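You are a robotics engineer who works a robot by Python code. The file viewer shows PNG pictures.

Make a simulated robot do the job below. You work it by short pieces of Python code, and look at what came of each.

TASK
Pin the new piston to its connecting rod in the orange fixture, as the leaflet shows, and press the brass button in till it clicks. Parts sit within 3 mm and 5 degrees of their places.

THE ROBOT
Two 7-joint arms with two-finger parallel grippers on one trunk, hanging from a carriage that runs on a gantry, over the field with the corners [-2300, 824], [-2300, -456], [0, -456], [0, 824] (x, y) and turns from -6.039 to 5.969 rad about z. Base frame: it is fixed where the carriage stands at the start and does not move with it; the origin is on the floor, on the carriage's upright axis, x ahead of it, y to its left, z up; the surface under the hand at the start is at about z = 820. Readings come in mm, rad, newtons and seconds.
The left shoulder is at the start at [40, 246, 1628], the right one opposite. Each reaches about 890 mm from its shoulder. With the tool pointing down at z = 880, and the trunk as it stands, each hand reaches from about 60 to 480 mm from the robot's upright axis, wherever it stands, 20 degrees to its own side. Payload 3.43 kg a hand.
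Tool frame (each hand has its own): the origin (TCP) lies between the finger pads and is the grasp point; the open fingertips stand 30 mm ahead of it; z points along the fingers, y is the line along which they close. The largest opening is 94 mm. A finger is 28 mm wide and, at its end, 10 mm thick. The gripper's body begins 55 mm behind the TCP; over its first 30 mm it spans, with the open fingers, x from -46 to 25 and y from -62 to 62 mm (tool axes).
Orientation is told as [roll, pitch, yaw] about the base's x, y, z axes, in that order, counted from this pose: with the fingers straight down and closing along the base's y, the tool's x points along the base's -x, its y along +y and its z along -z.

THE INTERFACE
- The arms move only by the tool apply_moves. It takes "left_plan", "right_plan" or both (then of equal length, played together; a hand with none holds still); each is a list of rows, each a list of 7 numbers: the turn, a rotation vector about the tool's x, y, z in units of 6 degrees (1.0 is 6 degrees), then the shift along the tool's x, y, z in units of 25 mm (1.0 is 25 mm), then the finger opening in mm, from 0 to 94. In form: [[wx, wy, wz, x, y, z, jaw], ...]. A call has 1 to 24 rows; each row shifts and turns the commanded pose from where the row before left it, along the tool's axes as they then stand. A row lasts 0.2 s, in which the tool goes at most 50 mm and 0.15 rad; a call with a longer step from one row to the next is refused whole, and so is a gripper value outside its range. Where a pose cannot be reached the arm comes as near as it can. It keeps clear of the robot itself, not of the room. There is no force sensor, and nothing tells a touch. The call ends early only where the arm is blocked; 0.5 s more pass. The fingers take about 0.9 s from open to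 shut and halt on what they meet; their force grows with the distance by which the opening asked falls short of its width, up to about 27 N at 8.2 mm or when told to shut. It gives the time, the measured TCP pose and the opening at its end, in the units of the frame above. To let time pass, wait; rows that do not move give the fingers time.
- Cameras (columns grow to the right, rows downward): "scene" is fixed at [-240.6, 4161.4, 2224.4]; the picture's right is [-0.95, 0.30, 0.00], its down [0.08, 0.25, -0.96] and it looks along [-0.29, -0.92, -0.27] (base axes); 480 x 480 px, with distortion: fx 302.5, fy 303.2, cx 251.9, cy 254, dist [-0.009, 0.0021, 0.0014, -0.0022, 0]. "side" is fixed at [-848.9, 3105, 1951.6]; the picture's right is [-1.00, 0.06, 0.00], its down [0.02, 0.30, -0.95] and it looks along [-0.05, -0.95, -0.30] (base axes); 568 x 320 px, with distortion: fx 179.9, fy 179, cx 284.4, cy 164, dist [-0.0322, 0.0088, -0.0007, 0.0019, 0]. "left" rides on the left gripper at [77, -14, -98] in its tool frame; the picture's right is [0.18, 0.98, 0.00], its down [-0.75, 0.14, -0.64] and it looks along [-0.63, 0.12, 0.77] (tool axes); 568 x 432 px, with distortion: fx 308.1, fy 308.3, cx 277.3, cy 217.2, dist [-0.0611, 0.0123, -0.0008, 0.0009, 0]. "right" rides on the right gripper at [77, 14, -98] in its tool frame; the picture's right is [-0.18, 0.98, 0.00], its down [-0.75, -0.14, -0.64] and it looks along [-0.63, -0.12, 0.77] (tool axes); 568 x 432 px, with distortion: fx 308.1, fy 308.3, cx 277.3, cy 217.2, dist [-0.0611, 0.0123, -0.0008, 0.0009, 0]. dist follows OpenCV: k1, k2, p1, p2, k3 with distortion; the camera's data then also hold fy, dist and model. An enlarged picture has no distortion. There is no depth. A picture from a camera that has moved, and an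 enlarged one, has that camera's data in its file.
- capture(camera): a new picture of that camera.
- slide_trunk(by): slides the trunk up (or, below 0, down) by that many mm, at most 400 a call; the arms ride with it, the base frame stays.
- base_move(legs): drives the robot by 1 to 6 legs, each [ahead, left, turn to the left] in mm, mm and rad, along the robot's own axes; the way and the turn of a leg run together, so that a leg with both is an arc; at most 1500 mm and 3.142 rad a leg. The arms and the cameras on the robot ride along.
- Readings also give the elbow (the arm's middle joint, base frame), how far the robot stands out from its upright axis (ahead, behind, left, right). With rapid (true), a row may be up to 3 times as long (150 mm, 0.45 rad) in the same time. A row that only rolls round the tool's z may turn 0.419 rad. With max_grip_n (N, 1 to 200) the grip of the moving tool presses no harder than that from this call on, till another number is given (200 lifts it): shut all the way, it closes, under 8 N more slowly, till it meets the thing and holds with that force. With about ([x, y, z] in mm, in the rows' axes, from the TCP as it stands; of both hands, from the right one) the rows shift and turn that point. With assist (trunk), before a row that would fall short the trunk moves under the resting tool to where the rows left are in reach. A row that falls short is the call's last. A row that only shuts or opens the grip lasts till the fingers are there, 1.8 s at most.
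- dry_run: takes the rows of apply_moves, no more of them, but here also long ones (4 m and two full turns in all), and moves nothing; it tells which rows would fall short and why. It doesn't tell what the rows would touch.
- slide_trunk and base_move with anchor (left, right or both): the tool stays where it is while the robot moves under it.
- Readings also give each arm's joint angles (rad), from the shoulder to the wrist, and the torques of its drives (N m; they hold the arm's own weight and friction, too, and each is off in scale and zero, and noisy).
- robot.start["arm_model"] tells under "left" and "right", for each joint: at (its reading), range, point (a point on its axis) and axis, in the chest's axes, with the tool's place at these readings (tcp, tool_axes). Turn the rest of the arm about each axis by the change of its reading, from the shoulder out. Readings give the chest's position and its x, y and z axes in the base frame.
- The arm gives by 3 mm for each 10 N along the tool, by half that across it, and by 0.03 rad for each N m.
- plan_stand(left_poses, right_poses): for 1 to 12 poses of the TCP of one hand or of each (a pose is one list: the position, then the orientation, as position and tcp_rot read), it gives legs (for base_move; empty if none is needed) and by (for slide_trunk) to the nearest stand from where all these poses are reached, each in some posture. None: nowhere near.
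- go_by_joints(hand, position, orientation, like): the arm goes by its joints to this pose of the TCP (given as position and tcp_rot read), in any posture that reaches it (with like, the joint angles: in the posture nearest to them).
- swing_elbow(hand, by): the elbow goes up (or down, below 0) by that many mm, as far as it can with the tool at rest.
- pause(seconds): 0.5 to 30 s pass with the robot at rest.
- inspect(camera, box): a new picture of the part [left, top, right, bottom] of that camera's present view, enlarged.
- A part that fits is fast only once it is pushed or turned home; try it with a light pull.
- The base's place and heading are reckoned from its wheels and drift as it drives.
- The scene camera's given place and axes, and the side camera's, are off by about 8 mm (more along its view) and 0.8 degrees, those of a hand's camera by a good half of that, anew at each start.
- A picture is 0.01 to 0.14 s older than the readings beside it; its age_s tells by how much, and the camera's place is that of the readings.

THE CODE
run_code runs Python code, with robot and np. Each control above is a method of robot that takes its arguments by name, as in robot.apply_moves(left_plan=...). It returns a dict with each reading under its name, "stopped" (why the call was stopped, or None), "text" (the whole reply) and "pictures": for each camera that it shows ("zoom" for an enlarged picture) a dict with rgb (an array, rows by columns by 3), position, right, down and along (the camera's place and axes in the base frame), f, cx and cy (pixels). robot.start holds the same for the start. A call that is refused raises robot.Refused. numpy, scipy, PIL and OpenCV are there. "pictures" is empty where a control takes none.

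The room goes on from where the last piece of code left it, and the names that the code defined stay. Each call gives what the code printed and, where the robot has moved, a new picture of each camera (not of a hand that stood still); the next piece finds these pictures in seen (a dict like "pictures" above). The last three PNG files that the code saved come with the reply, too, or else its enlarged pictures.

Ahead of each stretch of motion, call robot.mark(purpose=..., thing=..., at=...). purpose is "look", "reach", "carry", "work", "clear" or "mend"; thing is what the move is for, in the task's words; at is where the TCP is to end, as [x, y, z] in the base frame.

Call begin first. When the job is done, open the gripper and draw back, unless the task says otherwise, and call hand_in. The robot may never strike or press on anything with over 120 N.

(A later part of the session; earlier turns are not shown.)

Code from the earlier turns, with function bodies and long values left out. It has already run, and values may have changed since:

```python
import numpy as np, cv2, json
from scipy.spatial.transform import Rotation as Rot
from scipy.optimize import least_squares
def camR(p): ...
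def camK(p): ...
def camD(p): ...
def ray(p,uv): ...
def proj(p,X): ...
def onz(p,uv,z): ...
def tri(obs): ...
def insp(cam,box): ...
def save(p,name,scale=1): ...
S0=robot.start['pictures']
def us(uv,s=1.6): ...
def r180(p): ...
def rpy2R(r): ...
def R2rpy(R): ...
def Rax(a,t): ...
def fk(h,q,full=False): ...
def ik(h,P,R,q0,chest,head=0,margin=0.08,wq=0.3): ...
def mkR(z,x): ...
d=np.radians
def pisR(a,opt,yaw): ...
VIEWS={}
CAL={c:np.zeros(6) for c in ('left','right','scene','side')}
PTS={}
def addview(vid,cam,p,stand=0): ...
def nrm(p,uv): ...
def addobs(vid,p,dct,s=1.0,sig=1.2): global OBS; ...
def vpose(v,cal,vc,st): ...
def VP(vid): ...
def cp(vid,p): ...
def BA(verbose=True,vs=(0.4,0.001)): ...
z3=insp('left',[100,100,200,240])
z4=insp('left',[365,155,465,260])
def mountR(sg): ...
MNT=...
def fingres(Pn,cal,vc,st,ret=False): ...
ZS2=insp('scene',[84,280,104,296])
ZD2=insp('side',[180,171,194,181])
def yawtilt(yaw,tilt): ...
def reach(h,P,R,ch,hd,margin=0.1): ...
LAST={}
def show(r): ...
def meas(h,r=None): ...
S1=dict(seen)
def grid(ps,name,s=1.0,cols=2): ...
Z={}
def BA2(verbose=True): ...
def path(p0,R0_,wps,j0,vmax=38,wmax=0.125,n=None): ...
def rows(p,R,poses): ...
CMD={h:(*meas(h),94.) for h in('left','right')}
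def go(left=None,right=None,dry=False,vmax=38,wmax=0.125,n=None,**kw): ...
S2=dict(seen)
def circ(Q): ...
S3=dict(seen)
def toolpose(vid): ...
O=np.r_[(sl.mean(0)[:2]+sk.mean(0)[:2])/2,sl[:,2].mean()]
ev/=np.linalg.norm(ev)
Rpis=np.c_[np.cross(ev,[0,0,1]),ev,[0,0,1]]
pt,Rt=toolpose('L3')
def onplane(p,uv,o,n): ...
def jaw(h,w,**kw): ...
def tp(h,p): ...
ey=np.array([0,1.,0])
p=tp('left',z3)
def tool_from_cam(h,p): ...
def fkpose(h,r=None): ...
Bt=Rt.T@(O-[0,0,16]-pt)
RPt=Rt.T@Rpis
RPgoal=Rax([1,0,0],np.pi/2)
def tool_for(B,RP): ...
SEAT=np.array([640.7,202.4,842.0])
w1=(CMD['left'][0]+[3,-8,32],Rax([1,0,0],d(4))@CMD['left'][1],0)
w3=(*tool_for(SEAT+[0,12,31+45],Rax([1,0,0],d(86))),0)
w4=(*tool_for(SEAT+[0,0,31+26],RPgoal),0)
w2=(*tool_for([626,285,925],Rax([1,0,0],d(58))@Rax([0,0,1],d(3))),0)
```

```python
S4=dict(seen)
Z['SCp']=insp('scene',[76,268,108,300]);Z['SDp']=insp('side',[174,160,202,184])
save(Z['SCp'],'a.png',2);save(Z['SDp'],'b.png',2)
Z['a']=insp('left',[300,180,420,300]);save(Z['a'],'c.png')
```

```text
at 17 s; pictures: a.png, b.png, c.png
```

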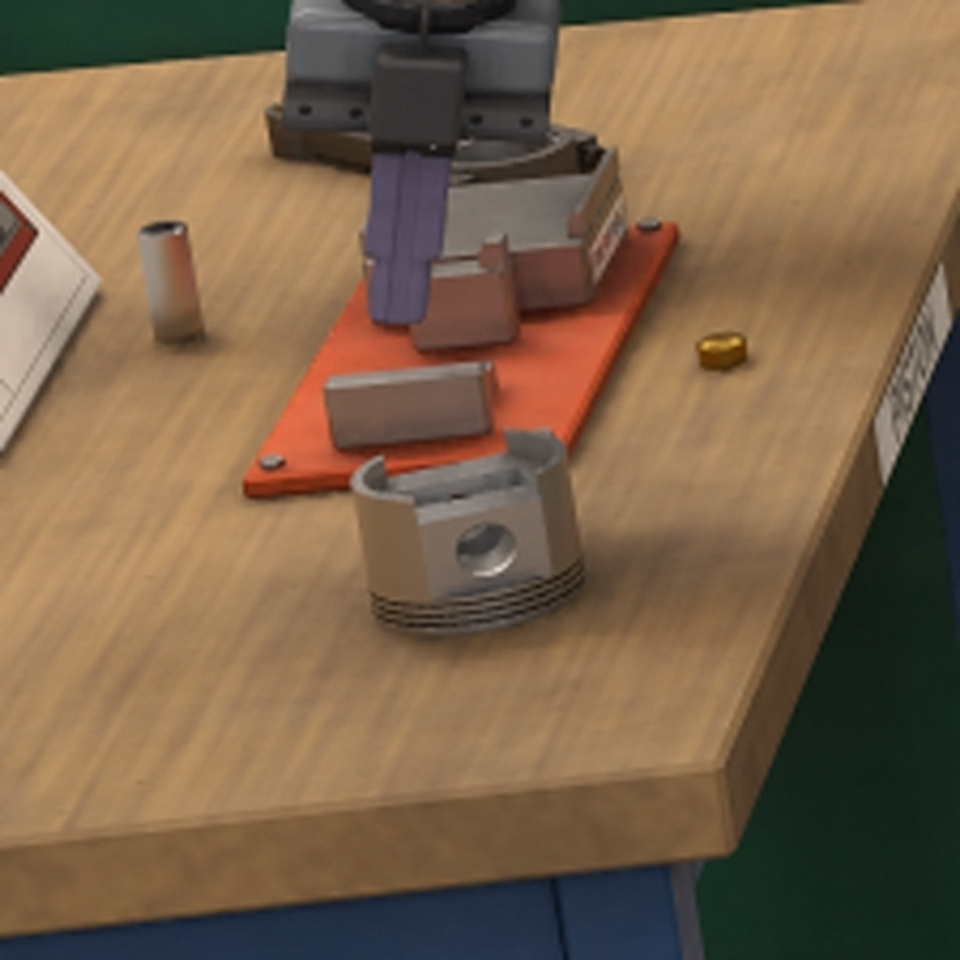

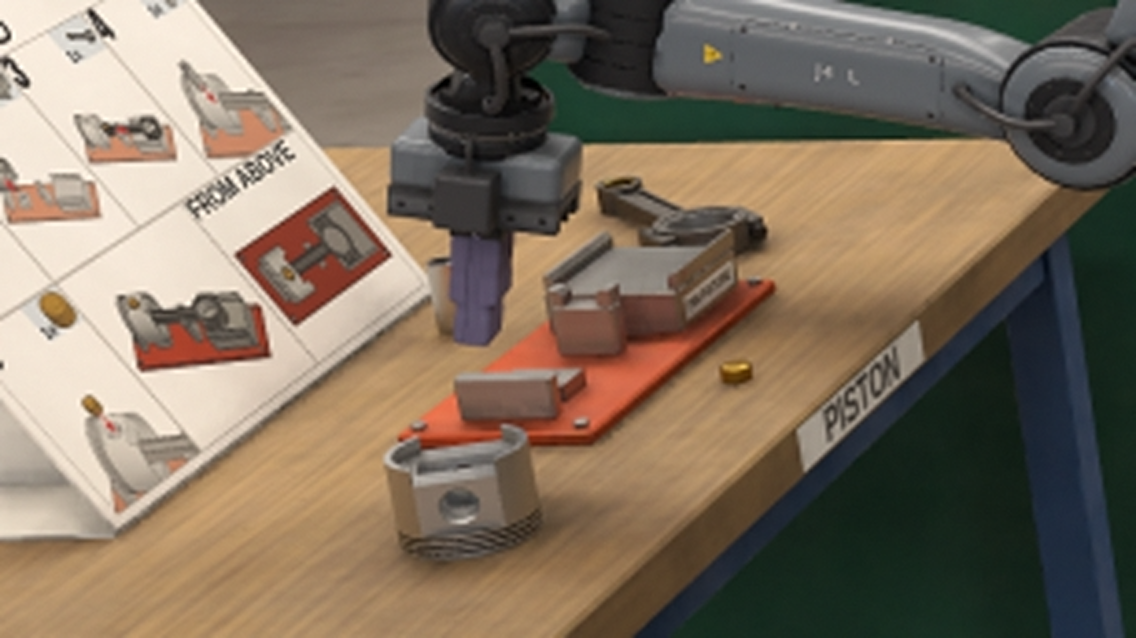

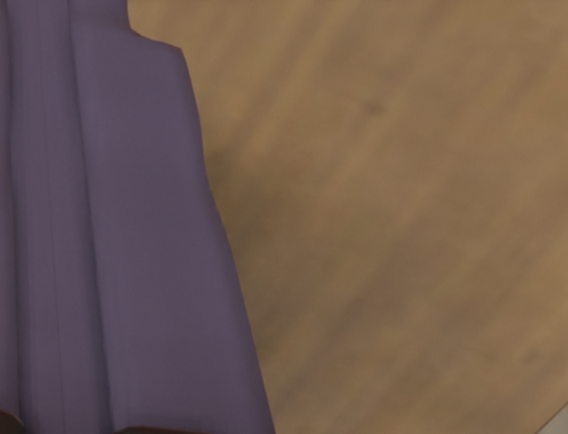

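```python
zb=O[2]-16
print('before',onz(cp('SC',ZS2),us((348,351)),zb),onz(cp('SD',ZD2),us((382,335)),zb),'model',O+30.85*ev-[0,0,16])
print('after',onz(cp('SC',Z['SCp']),us((487,548),2),zb),onz(cp('SD',Z['SDp']),us((460,505),2),zb))
print(tri([(cp('SC',Z['SCp']),us((487,548),2)),(cp('SD',Z['SDp']),us((460,505),2))]),tri([(cp('SC',ZS2),us((348,351))),(cp('SD',ZD2),us((382,335)))]))
def pismodel():
    L=[];t=np.linspace(-np.arcsin(30.85/37.9),np.arcsin(30.85/37.9),20)
    for s in(1,-1):
        L.append(np.c_[s*37.9*np.cos(t),37.9*np.sin(t),np.full(20,10.)])
        for s2 in(1,-1): L.append(np.array([[s*22,s2*30.85,10],[s*22,s2*30.85,-32.5]]))
        L.append(np.array([[-22,s*30.85,0],[22,s*30.85,0]]));L.append(np.array([[-22,s*30.85,-32.5],[22,s*30.85,-32.5]]))
    a=np.linspace(0,2*np.pi,50)
    L.append(np.c_[37.9*np.cos(a),37.9*np.sin(a),np.full(50,-47.5)])
    L.append(np.c_[10.3*np.cos(a),np.full(50,30.85),-16+10.3*np.sin(a)])
    L.append(np.array([[-21.9,-11.05,0],[21.9,-11.05,0],[21.9,11.05,0],[-21.9,11.05,0],[-21.9,-11.05,0]]))
    return L
def overlay(p,lines,s=2,col=(0,255,0),im=None):
    if im is None: im=cv2.resize(p['rgb'],None,fx=s,fy=s,interpolation=cv2.INTER_CUBIC).copy()
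    for l in lines:
        uv=(proj(p,l)+.5)*s-.5;cv2.polylines(im,[np.round(uv*16).astype(np.int32)],False,col,1,cv2.LINE_AA,4)
    return im
L=[O+l@Rpis.T for l in pismodel()]
save(overlay(cp('SC',Z['SCp']),L)[380:700,280:680],'a.png',2);save(overlay(cp('SD',Z['SDp']),L)[380:600,330:600],'b.png',3)
```

```text
before [572.4  449.92 852.26] [570.84 448.39 852.26] model [572.17 447.98 852.26]
after [577.68 439.23 852.26] [577.67 438.84 852.26]
(array([577.84, 438.52, 852.07]), [0.0627582971722161, 0.06275829717239441]) (array([574.04, 442.41, 849.63]), [0.14876778869056526, 0.14876778869066173])
at 17 s; pictures: a.png, b.png
```

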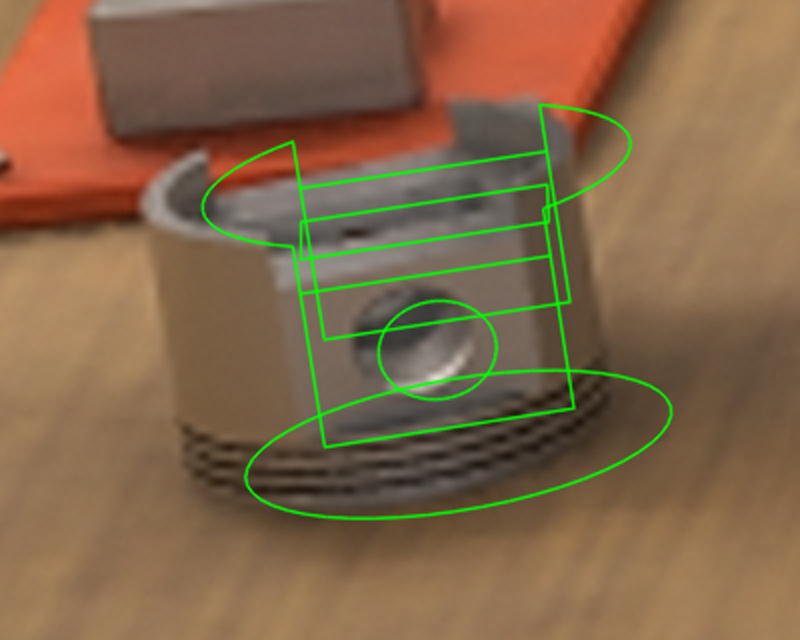

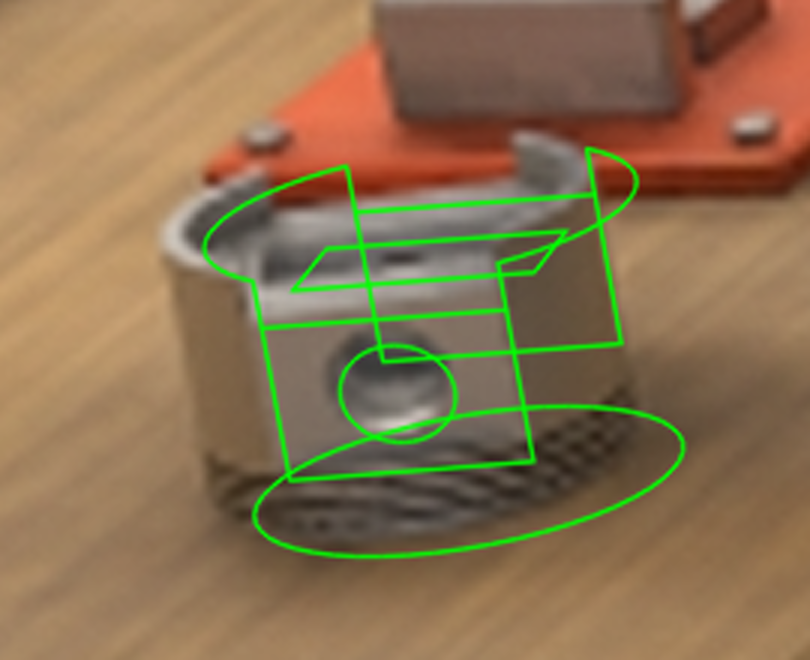

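```python
PC=np.array([589,409.5,853.5]);YP=22
def chk(h,keys,ch,hd,q=None,margin=0.03):
    q=np.array(LAST[h+'_joint angles']) if q is None else q;o=[]
    for P_,R_ in keys:
        q,e,el=ik(h,P_,R_,q,np.array(ch,float),hd,margin=margin,wq=0.1);o.append((int(round(e)),float(q[1].round(2)),float(q[3].round(2)),float(q[5].round(2))))
    return o
for a in (60,):
  Rp=yawtilt(90+YP,-a);Rq=yawtilt(90,90-a);gp=PC+4*Rp[:,2];gq=SEAT+[0,-1,31]+4*Rq[:,2]
  keys=[(gp+[-8,20,55],yawtilt(90+YP,-42)),(gp,Rp),(gp+[0,0,30],Rp),([625,300,920],yawtilt(98,-10)),(gq+[0,0,35],Rq),(gq,Rq),(gq+[0,-25,55],Rq)]
  for hd,by,z in ((0.16,42.6,1297),(0.16,42.6,1260),(0.16,42.6,1230),(0.05,42.6,1297),(0.0,42.6,1297),(0.0,15,1297),(-0.05,42.6,1297),(0.0,15,1275)):
    print(hd,by,z,chk('left',keys,[-2,by,z],hd))
```

```text
0.16 42.6 1297 [(0, -0.13, 0.97, -1.8), (0, -0.01, 0.54, -1.64), (0, -0.08, 0.72, -1.75), (0, -0.16, 0.9, -1.72), (2, -0.36, 0.18, -1.5), (11, -0.35, 0.18, -1.43), (3, -0.37, 0.24, -1.57)]
0.16 42.6 1260 [(0, -0.13, 1.06, -1.89), (0, -0.09, 0.72, -1.76), (0, -0.13, 0.85, -1.85), (0, -0.14, 0.96, -1.81), (0, -0.31, 0.41, -1.67), (2, -0.36, 0.18, -1.5), (0, -0.32, 0.42, -1.71)]
0.16 42.6 1230 [(0, -0.12, 1.11, -1.96), (0, -0.13, 0.84, -1.85), (0, -0.15, 0.94, -1.93), (0, -0.13, 1.01, -1.89), (0, -0.27, 0.55, -1.78), (0, -0.31, 0.39, -1.65), (0, -0.31, 0.51, -1.8)]
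0.05 42.6 1297 [(0, -0.07, 1.11, -1.88), (0, -0.01, 0.75, -1.76), (0, -0.05, 0.88, -1.85), (0, -0.06, 1.07, -1.8), (0, -0.13, 0.63, -1.73), (0, -0.19, 0.45, -1.59), (0, -0.17, 0.63, -1.77)]
0.0 42.6 1297 [(0, -0.04, 1.17, -1.92), (0, 0.01, 0.82, -1.81), (0, -0.03, 0.94, -1.9), (0, -0.02, 1.14, -1.84), (0, -0.05, 0.75, -1.79), (0, -0.1, 0.61, -1.67), (0, -0.08, 0.75, -1.83)]
0.0 15 1297 [(0, 0.02, 1.09, -1.91), (0, 0.1, 0.72, -1.79), (0, 0.05, 0.85, -1.89), (0, 0.01, 1.13, -1.84), (0, 0.01, 0.81, -1.8), (0, -0.04, 0.68, -1.68), (0, -0.02, 0.81, -1.85)]
-0.05 42.6 1297 [(0, -0.02, 1.22, -1.95), (0, 0.02, 0.89, -1.85), (0, -0.02, 1.01, -1.94), (0, 0.02, 1.22, -1.87), (0, 0.03, 0.85, -1.84), (0, -0.01, 0.73, -1.73), (0, -0.0, 0.85, -1.88)]
0.0 15 1275 [(0, 0.02, 1.14, -1.97), (0, 0.06, 0.81, -1.86), (0, 0.03, 0.93, -1.95), (0, 0.03, 1.17, -1.89), (0, 0.03, 0.87, -1.86), (0, -0.01, 0.76, -1.76), (0, -0.0, 0.86, -1.91)]
at 17 s; pictures: none, as the robot has not moved
```

```python
addview('L4','left',S4['left']);Z['L4f']=insp('left',[200,0,410,130])
robot.mark(purpose='mend',thing='piston',at=[float(v) for v in gp])
r=show(robot.slide_trunk(by=-63,anchor='left'))
CMD['right']=(CMD['right'][0]+[0,0,-63],CMD['right'][1],CMD['right'][2])
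W=[([605,365,930],yawtilt(106,-15),70),(gp+[-7,18,66],yawtilt(112,-38),94)]
r=go(left=W,dry=True,vmax=28)
if 'every row' in r['text']: r=go(left=W,vmax=28)
```

```text
t 18.7 stopped None base [-4.9, 43.8, 0.162] chest [-2.5, 42.1, 1233.2]
  left [622.3, 288.3, 932.3] [-12.32   3.09  97.23] jaw 0.1 q [0.714, -0.086, -0.239, 1.278, 0.478, -1.791, 1.335] elb [243.8, 294.6, 1002.1]
  right [660.3, -81.7, 927.3] [  0.17 -22.23 -10.26] jaw 70.6 q [0.543, 0.101, -0.229, 1.546, 0.099, -1.721, 0.424] elb [277.2, -192.0, 960.6]
rows 9 max step [(np.float64(24.6), np.float64(0.102))]
every row is in reach
rows 9 max step [(np.float64(24.6), np.float64(0.102))]
t 20.7 stopped None base [-4.9, 43.8, 0.162] chest [-2.6, 42.3, 1233.2]
  left [580.8, 426.7, 915.7] [ -0.17  38.33 112.01] jaw 92.5 q [0.82, -0.113, 0.571, 1.148, 0.503, -1.967, 0.995] elb [263.3, 311.6, 1023.6]
  right [660.1, -81.3, 925.4] [  0.06 -22.17 -10.26] jaw 70.6 q [0.543, 0.099, -0.229, 1.546, 0.099, -1.721, 0.424] elb [277.2, -192.0, 960.6]
  err left [-2.5   2.41 -1.8 ] [-0.26 -0.25  0.12]
at 21 s; pictures: scene, right, left, side, 077_zoom.png
```

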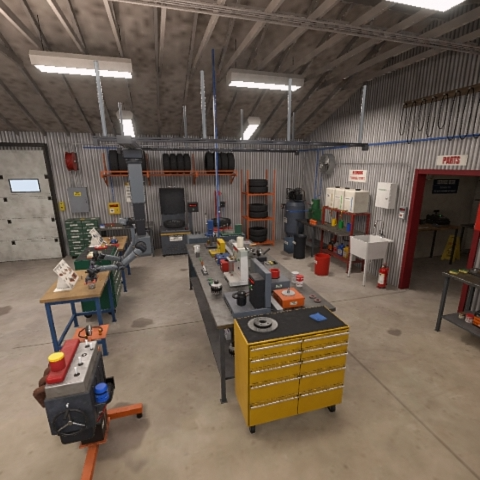

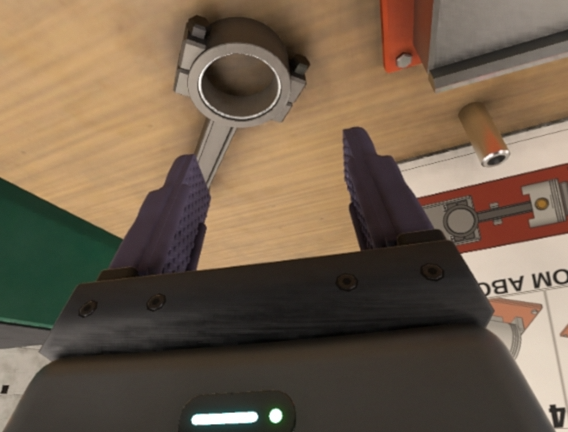

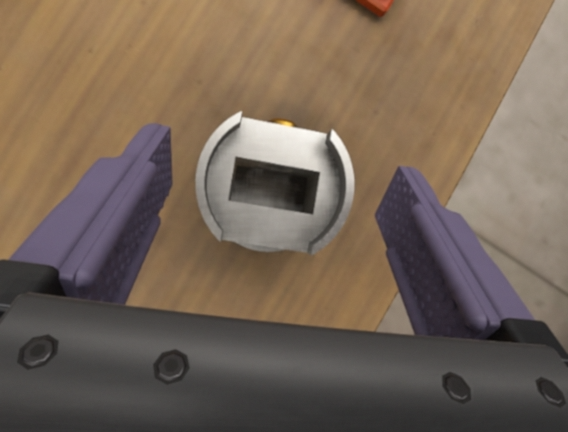

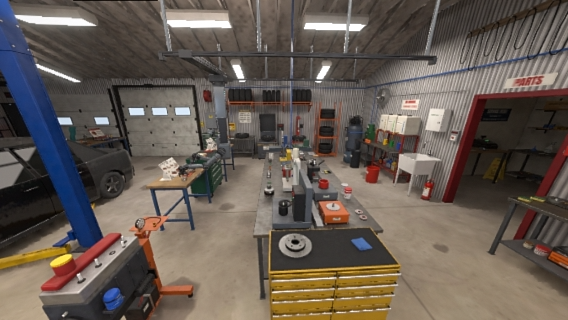

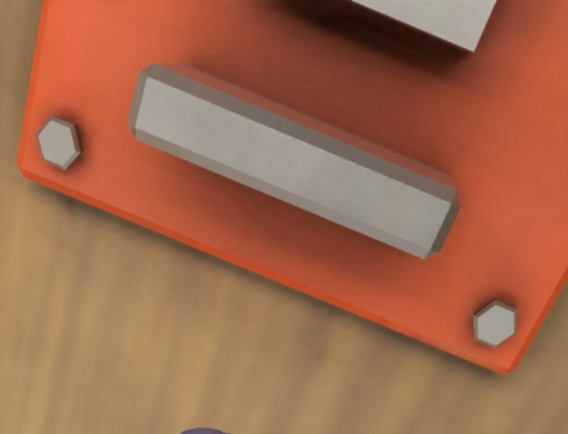

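```python
S5=dict(seen);addview('L5','left',seen['left']);addview('R5','right',seen['right'])
addobs('L4',Z['L4f'],{'boltFR':(58,143),'boltNR':(494,325),'seatNR':(474,51),'stopN':(442,218),'stopF':(143,104)},1)
Z['L5p']=insp('left',[185,100,365,265]);save(Z['L5p'],'a.png',2)
Z['R5b']=insp('right',[165,5,320,140]);Z['R5f']=insp('right',[380,35,520,175]);save(Z['R5b'],'b.png',1.6);save(Z['R5f'],'c.png',1.6)
```

```text
at 21 s; pictures: a.png, b.png, c.png
```

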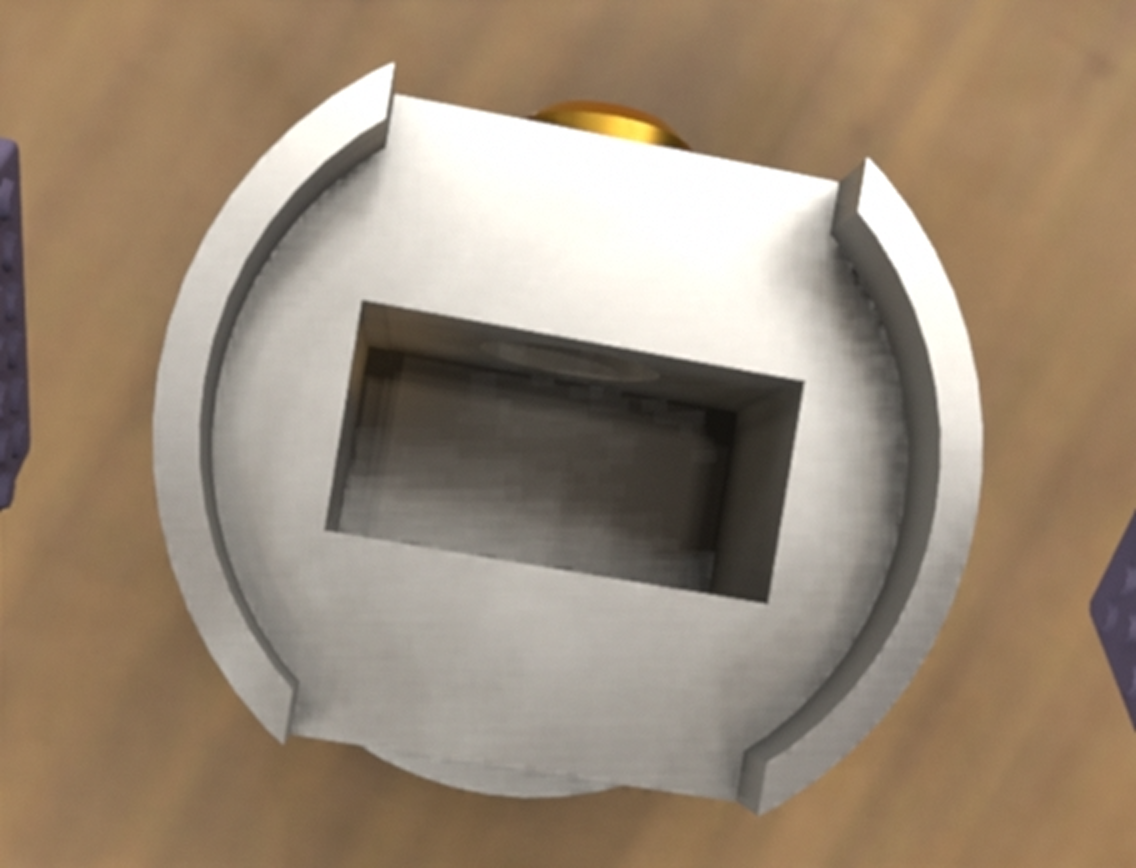

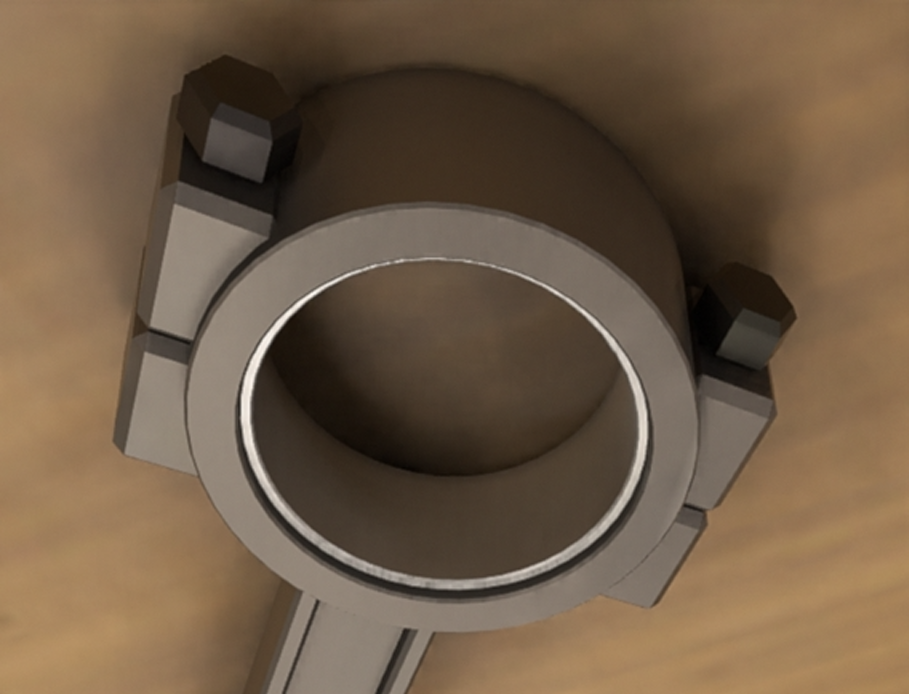

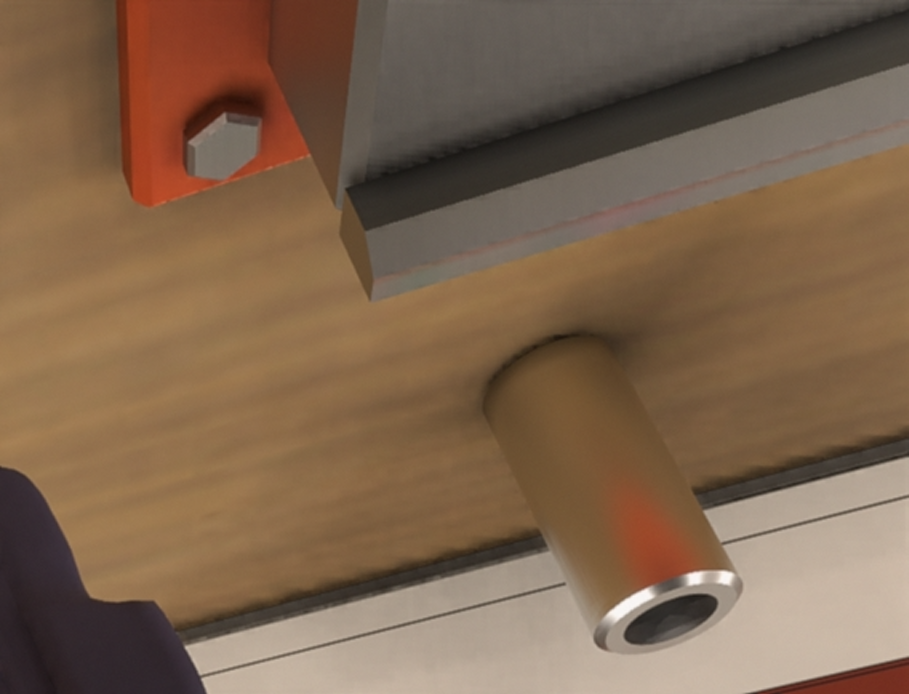

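```python
addobs('R5',Z['R5f'],{'boltFL':(223,150),'pinT':(671,619),'railFRo':(372,301),'railFRi':(346,188)},1.6,1.5)
addobs('R2',Z['R2f'],{'railFRo':(344,268),'railFRi':(314,123)},1.6,2)
addobs('R5',Z['R5b'],{'bossA':(125,455),'bossB':(651,607)},1.6,2);addobs('R2',Z['R2b'],{'bossA':(68,264),'bossB':(696,502)},1.6,2)
BA2(False)
for k in('hole','seatNL','seatNR','seatFL','seatFR','stopN','stopF','boltNR','boltFR','boltFL','pinT','railFRo','railFRi','bossA','bossB','rodB','rodS'):print(k,PTS[k])
PM={'slNL':[-21.87,-11.07,0],'slNR':[-21.87,11.07,0],'slFR':[21.87,11.07,0],'slFL':[21.87,-11.07,0],'skNL':[-22,-30.85,9.96],'skNR':[-22,30.85,9.96],'skFR':[22,30.85,9.96],'skFL':[22,-30.85,9.96]}
def pnp(p,dct,s,O0,R0_,M=None):
    M=M or PM;X=np.array([M[k] for k in dct],float);uv=us(list(dct.values()),s)
    f=lambda x:(proj(p,O0+x[:3]+X@(Rot.from_rotvec(x[3:]).as_matrix()@R0_).T)-uv).ravel()
    r=least_squares(f,np.zeros(6),x_scale=[1,1,1,.01,.01,.01]);print('pnp rms px',np.sqrt(np.mean(r.fun**2)).round(2))
    return O0+r.x[:3],Rot.from_rotvec(r.x[3:]).as_matrix()@R0_
O2,R2_=pnp(cp('L5',Z['L5p']),{'slNL':(805,381),'slNR':(768,604),'slFR':(325,530),'slFL':(363,300),'skNL':(868,157),'skNR':(760,815),'skFR':(285,745),'skFL':(394,62)},2,O,Rpis)
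print(O2,np.degrees(Rot.from_matrix(R2_).as_euler('xyz')),toolpose('L5')[0]-CMD['left'][0])
```

```text
hole [640.27 203.29 842.22]
seatNL [618.68 187.19 842.03]
seatNR [618.6  217.76 842.15]
seatFL [662.34 187.27 842.97]
seatFR [662.47 217.72 842.69]
stopN [612.61 241.77 859.88]
stopF [669.17 242.87 859.05]
boltNR [590.67 258.69 833.52]
boltFR [691.15 258.51 833.48]
boltFL [690.28  -2.1  833.5 ]
pinT [766.17  53.68 870.01]
railFRo [683.15   3.35 871.13]
railFRi [677.33   3.49 859.96]
bossA [ 653.34 -133.98  841.06]
bossB [702.27 -84.36 839.99]
rodB [664.25 -97.18 844.39]
rodS [ 761.83 -190.98  841.21]
pnp rms px 0.24
[588.36 412.71 869.11] [ 0.17 -0.51 21.1 ] [-0.99  1.97 -1.15]
at 21 s; pictures: none, as the robot has not moved
```

```python
OFF={'left':np.array([-1.0,1.6,-1.4]),'right':np.array([0.3,-1.3,-0.7])}
PC=O2-[0,0,16];YP=21.1
Rp=yawtilt(90+YP,-60);gp=PC+4.5*Rp[:,2]
W=[(gp+[-2.5,6,26]-OFF['left'],yawtilt(90+YP,-53),94),(gp-OFF['left'],Rp,94)]
r=go(left=W,dry=True,vmax=18)
if 'every row' in r['text']:
    robot.mark(purpose='mend',thing='piston',at=[float(v) for v in gp])
    r=go(left=W,vmax=18)
    Z['L6p']=insp('left',[150,70,440,335]);save(Z['L6p'],'a.png',2)
```

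```text
rows 6 max step [(np.float64(14.7), np.float64(0.094))]
every row is in reach
rows 6 max step [(np.float64(14.7), np.float64(0.094))]
t 22.3 stopped None base [-4.9, 43.8, 0.162] chest [-2.6, 42.1, 1233.2]
  left [590.5, 407.7, 850.4] [ -0.17  60.56 110.87] jaw 92.5 q [0.953, -0.099, 1.08, 0.791, 0.436, -1.841, 0.768] elb [280.1, 329.2, 1049.0]
  right [660.1, -81.6, 925.4] [  0.06 -22.17 -10.26] jaw 70.6 q [0.543, 0.099, -0.229, 1.545, 0.099, -1.721, 0.424] elb [277.2, -192.0, 960.6]
  err left [-0.27  0.23 -1.86] [-0.49 -0.28 -0.08]
at 22 s; pictures: scene, left, side, a.png
```

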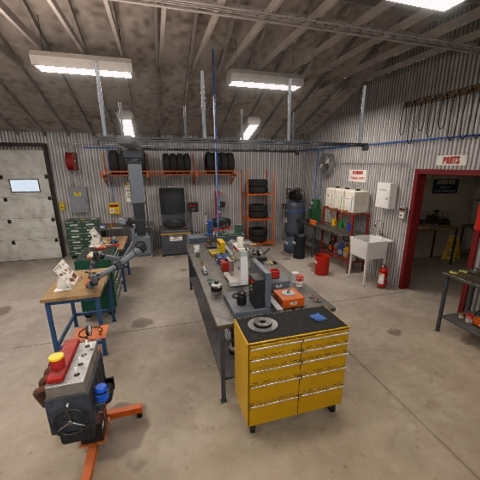

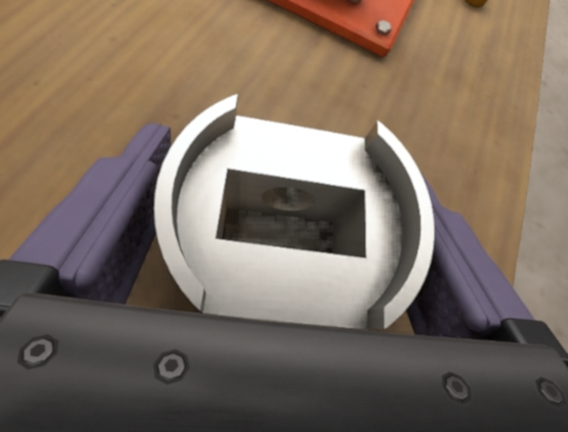

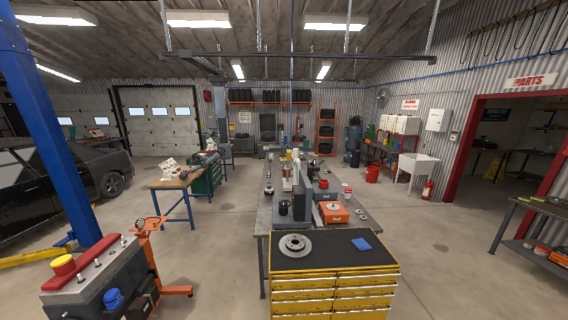

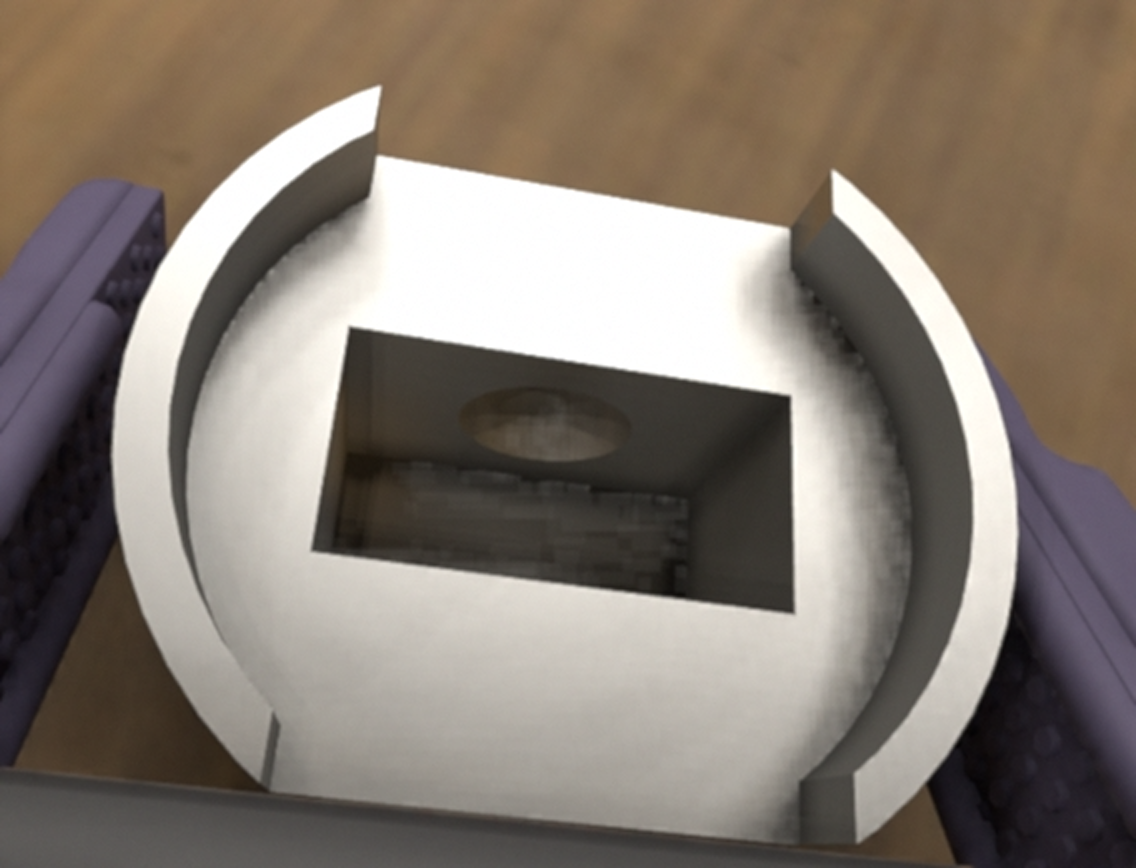

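```python
obs6={'slNL':(791,395),'slNR':(795,614),'slFR':(311,550),'slFL':(349,326),'skNL':(833,169),'skNR':(856,845),'skFR':(262,784),'skFL':(381,85)}
Ot,RPt=pnp(tp('left',Z['L6p']),obs6,2,np.array([15,0,-10.]),Rp.T@R2_)
print('bore centre in tool',Ot+RPt@[0,0,-16],'rot vs plan',np.degrees(Rot.from_matrix(Rp@RPt@Rax([0,0,1],d(YP)).T).as_rotvec()))
r=jaw('left',0,max_grip_n=200);print(r['text'])
Z['L7p']=insp('left',[150,70,440,335]);save(Z['L7p'],'a.png',2)
```

```text
pnp rms px 0.33
bore centre in tool [-0.9   0.83 -4.56] rot vs plan [ 0.13 -0.22  0.28]
t 23.6 stopped None base [-4.9, 43.8, 0.162] chest [-2.6, 42.1, 1233.2]
  left [590.5, 407.9, 850.4] [ -0.11  60.22 110.87] jaw 80.0 q [0.953, -0.099, 1.08, 0.792, 0.438, -1.841, 0.768] elb [280.1, 329.2, 1049.0]
  right [660.1, -81.5, 925.5] [  0.06 -22.17 -10.26] jaw 70.6 q [0.543, 0.099, -0.229, 1.545, 0.099, -1.721, 0.424] elb [277.2, -192.0, 960.6]
clock: 23.6
left_position: [590.5, 407.9, 850.4]
left_tcp_rot: [-0.002, 1.051, 1.935]
left_grip_width: 80.0
left_joint angles: [0.953, -0.099, 1.08, 0.792, 0.438, -1.841, 0.768]
left_joint torques: [22.55, 1.84, -6.64, 4.39, -0.56, -0.43, -0.03]
left_elbow: [280.1, 329.2, 1049.0]
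right_position: [660.1, -81.5, 925.5]
right_tcp_rot: [0.001, -0.387, -0.179]
right_grip_width: 70.6
right_joint angles: [0.543, 0.099, -0.229, 1.545, 0.099, -1.721, 0.424]
right_joint torques: [18.6, 0.54, 2.58, 7.44, 0.16, 0.38, 0.12]
right_elbow: [277.2, -192.0, 960.6]
left joints allow a turn about the tool's z of: [0.873, -2.793]
trunk travel left (down, up): [-386.0, 395.0]
robot x, y, heading: [-4.9, 43.8, 0.162]
stands out: [698.0, 94.0, 489.0, 335.0]
chest position: [-2.6, 42.1, 1233.2]
chest axes: [[0.9873, 0.1587, 0.0], [-0.1587, 0.9873, 0.0], [0.0, 0.0, 1.0]]
at 24 s; pictures: scene, left, side, a.png
```

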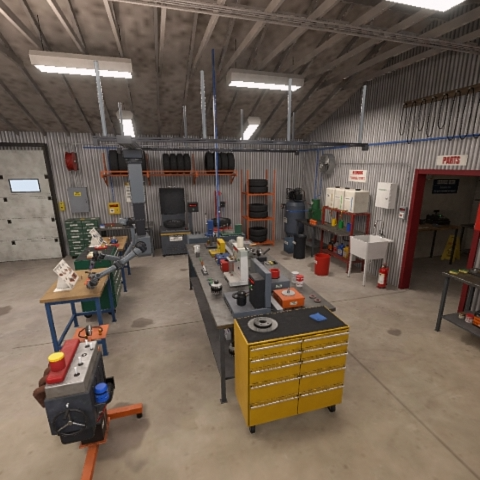

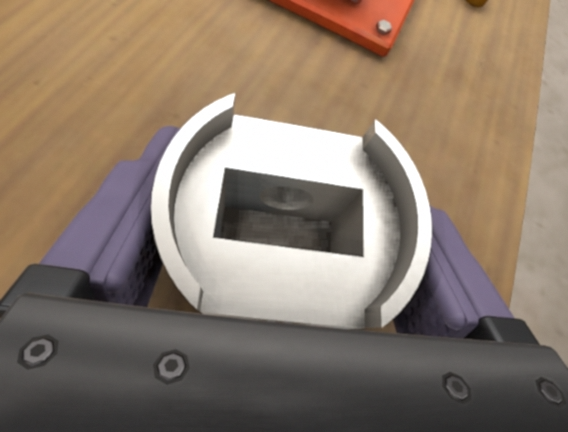

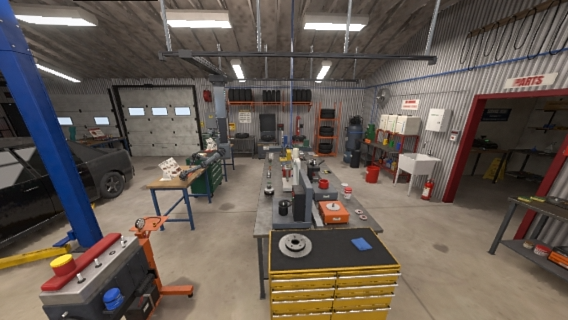

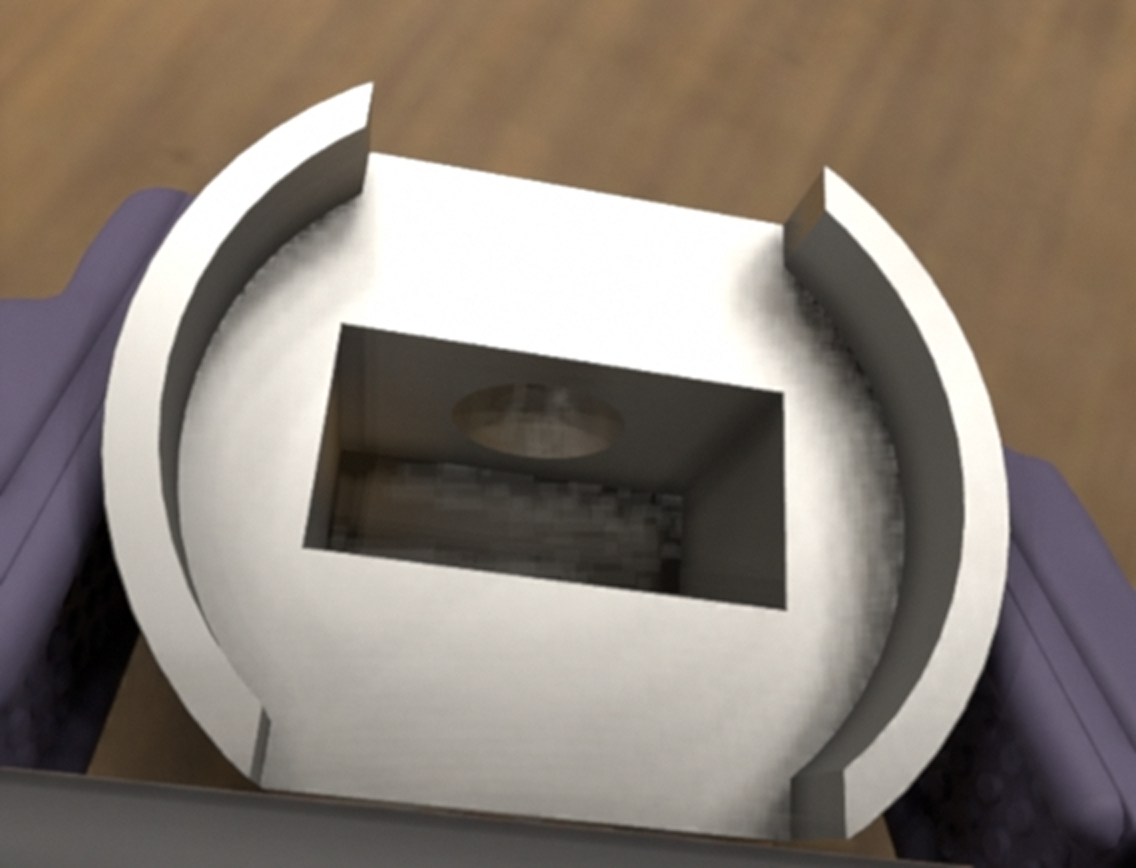

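```python
robot.mark(purpose='carry',thing='piston',at=[640,204,870])
r=go(left=[(CMD['left'][0]+[1,-3,20],CMD['left'][1],0)],n=4)
print(r['left_joint torques'])
Z['L8p']=insp('left',[150,70,440,335]);save(Z['L8p'],'a.png',2)
```

```text
rows 4 max step [(np.float64(7.8), np.float64(0.0))]
t 24.9 stopped None base [-4.9, 43.8, 0.162] chest [-2.7, 42.1, 1233.2]
  left [589.7, 405.7, 870.7] [ -0.23  60.22 110.87] jaw 80.0 q [0.948, -0.131, 1.04, 0.869, 0.463, -1.894, 0.78] elb [284.4, 319.8, 1048.5]
  right [660.0, -81.5, 925.4] [  0.11 -22.23 -10.2 ] jaw 70.6 q [0.543, 0.099, -0.229, 1.545, 0.099, -1.721, 0.424] elb [277.2, -192.0, 960.6]
  err left [-2.07  1.23 -1.56] [-0.16 -0.18 -0.03]
[24.06, 1.17, -7.4, 5.16, -0.5, -0.85, 0.05]
at 25 s; pictures: scene, left, side, a.png
```

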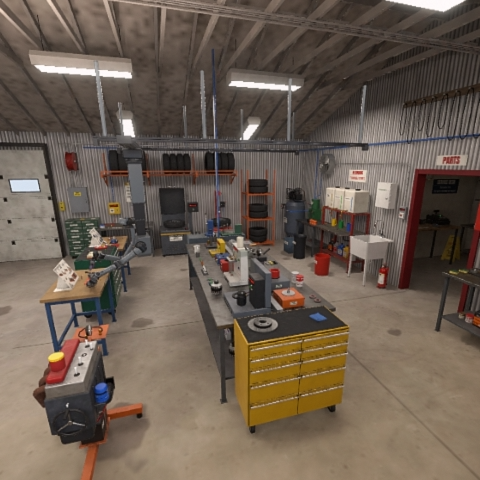

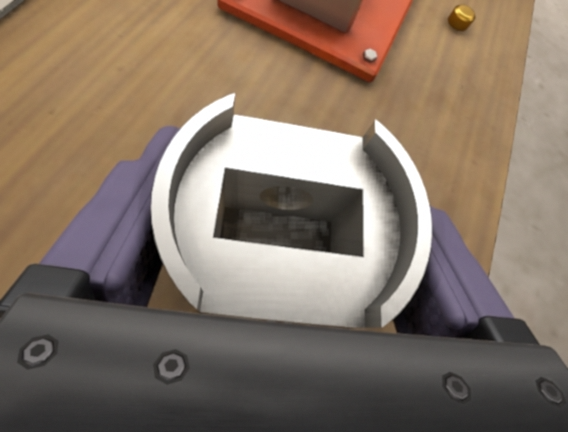

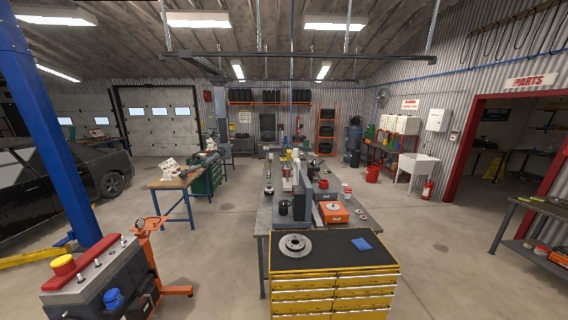

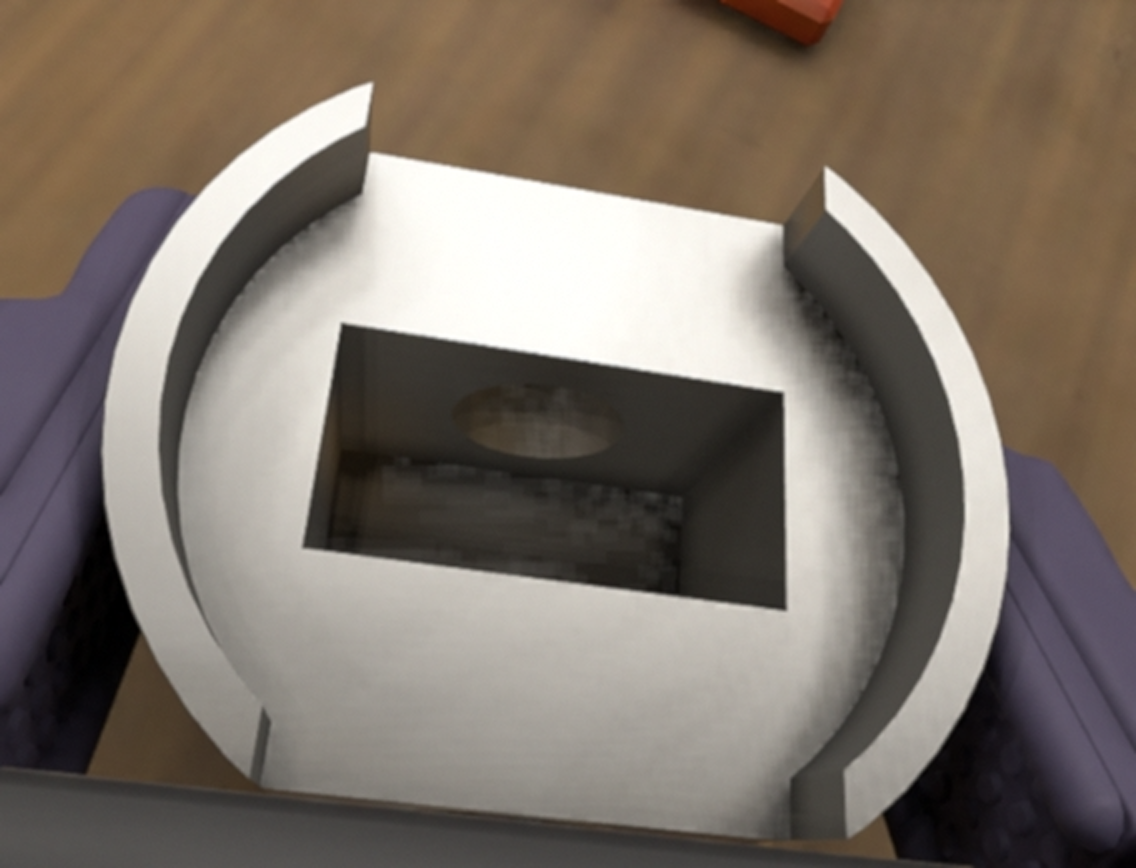

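```python
obs8={'slNL':(784,392),'slNR':(787,610),'slFR':(302,546),'slFL':(342,323),'skNL':(826,166),'skNR':(847,840),'skFR':(252,781),'skFL':(373,82)}
Ot,RPt=pnp(tp('left',Z['L8p']),obs8,2,Ot,RPt);Bt=Ot+RPt@[0,0,-16];print(Bt)
addview('L8','left',seen['left']);Z['L8f']=insp('left',[330,0,490,85])
def tool_for(B,RP): R=RP@RPt.T;return np.array(B)-R@Bt-OFF['left'],R
w=[(*tool_for([610,345,897],Rax([0,0,1],d(11))@Rax([1,0,0],d(48))),0)]
r=go(left=w,dry=True,vmax=16,wmax=0.09)
if 'every row' in r['text']:
    r=go(left=w,vmax=16,wmax=0.09)
    Z['L9p']=insp('left',[150,70,440,335]);save(Z['L9p'],'a.png',2);save(Z['L8f'],'b.png',1.6)
```

```text
pnp rms px 0.4
[-0.8   0.08 -4.37]
rows 12 max step [(np.float64(6.5), np.float64(0.081))]
every row is in reach
rows 12 max step [(np.float64(6.5), np.float64(0.081))]
t 28.3 stopped None base [-4.9, 43.8, 0.162] chest [-2.8, 42.0, 1233.2]
  left [610.1, 342.3, 890.7] [  0.17  12.15 101.18] jaw 80.0 q [0.796, -0.091, 0.016, 1.035, 0.511, -1.85, 1.166] elb [260.2, 302.6, 1019.2]
  right [659.9, -81.7, 925.3] [  0.11 -22.23 -10.2 ] jaw 70.6 q [0.543, 0.099, -0.229, 1.545, 0.099, -1.721, 0.424] elb [277.2, -192.0, 960.6]
  err left [-1.27  0.55 -3.59] [-0.06 -0.28  0.16]
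at 28 s; pictures: scene, left, side, a.png, b.png
```

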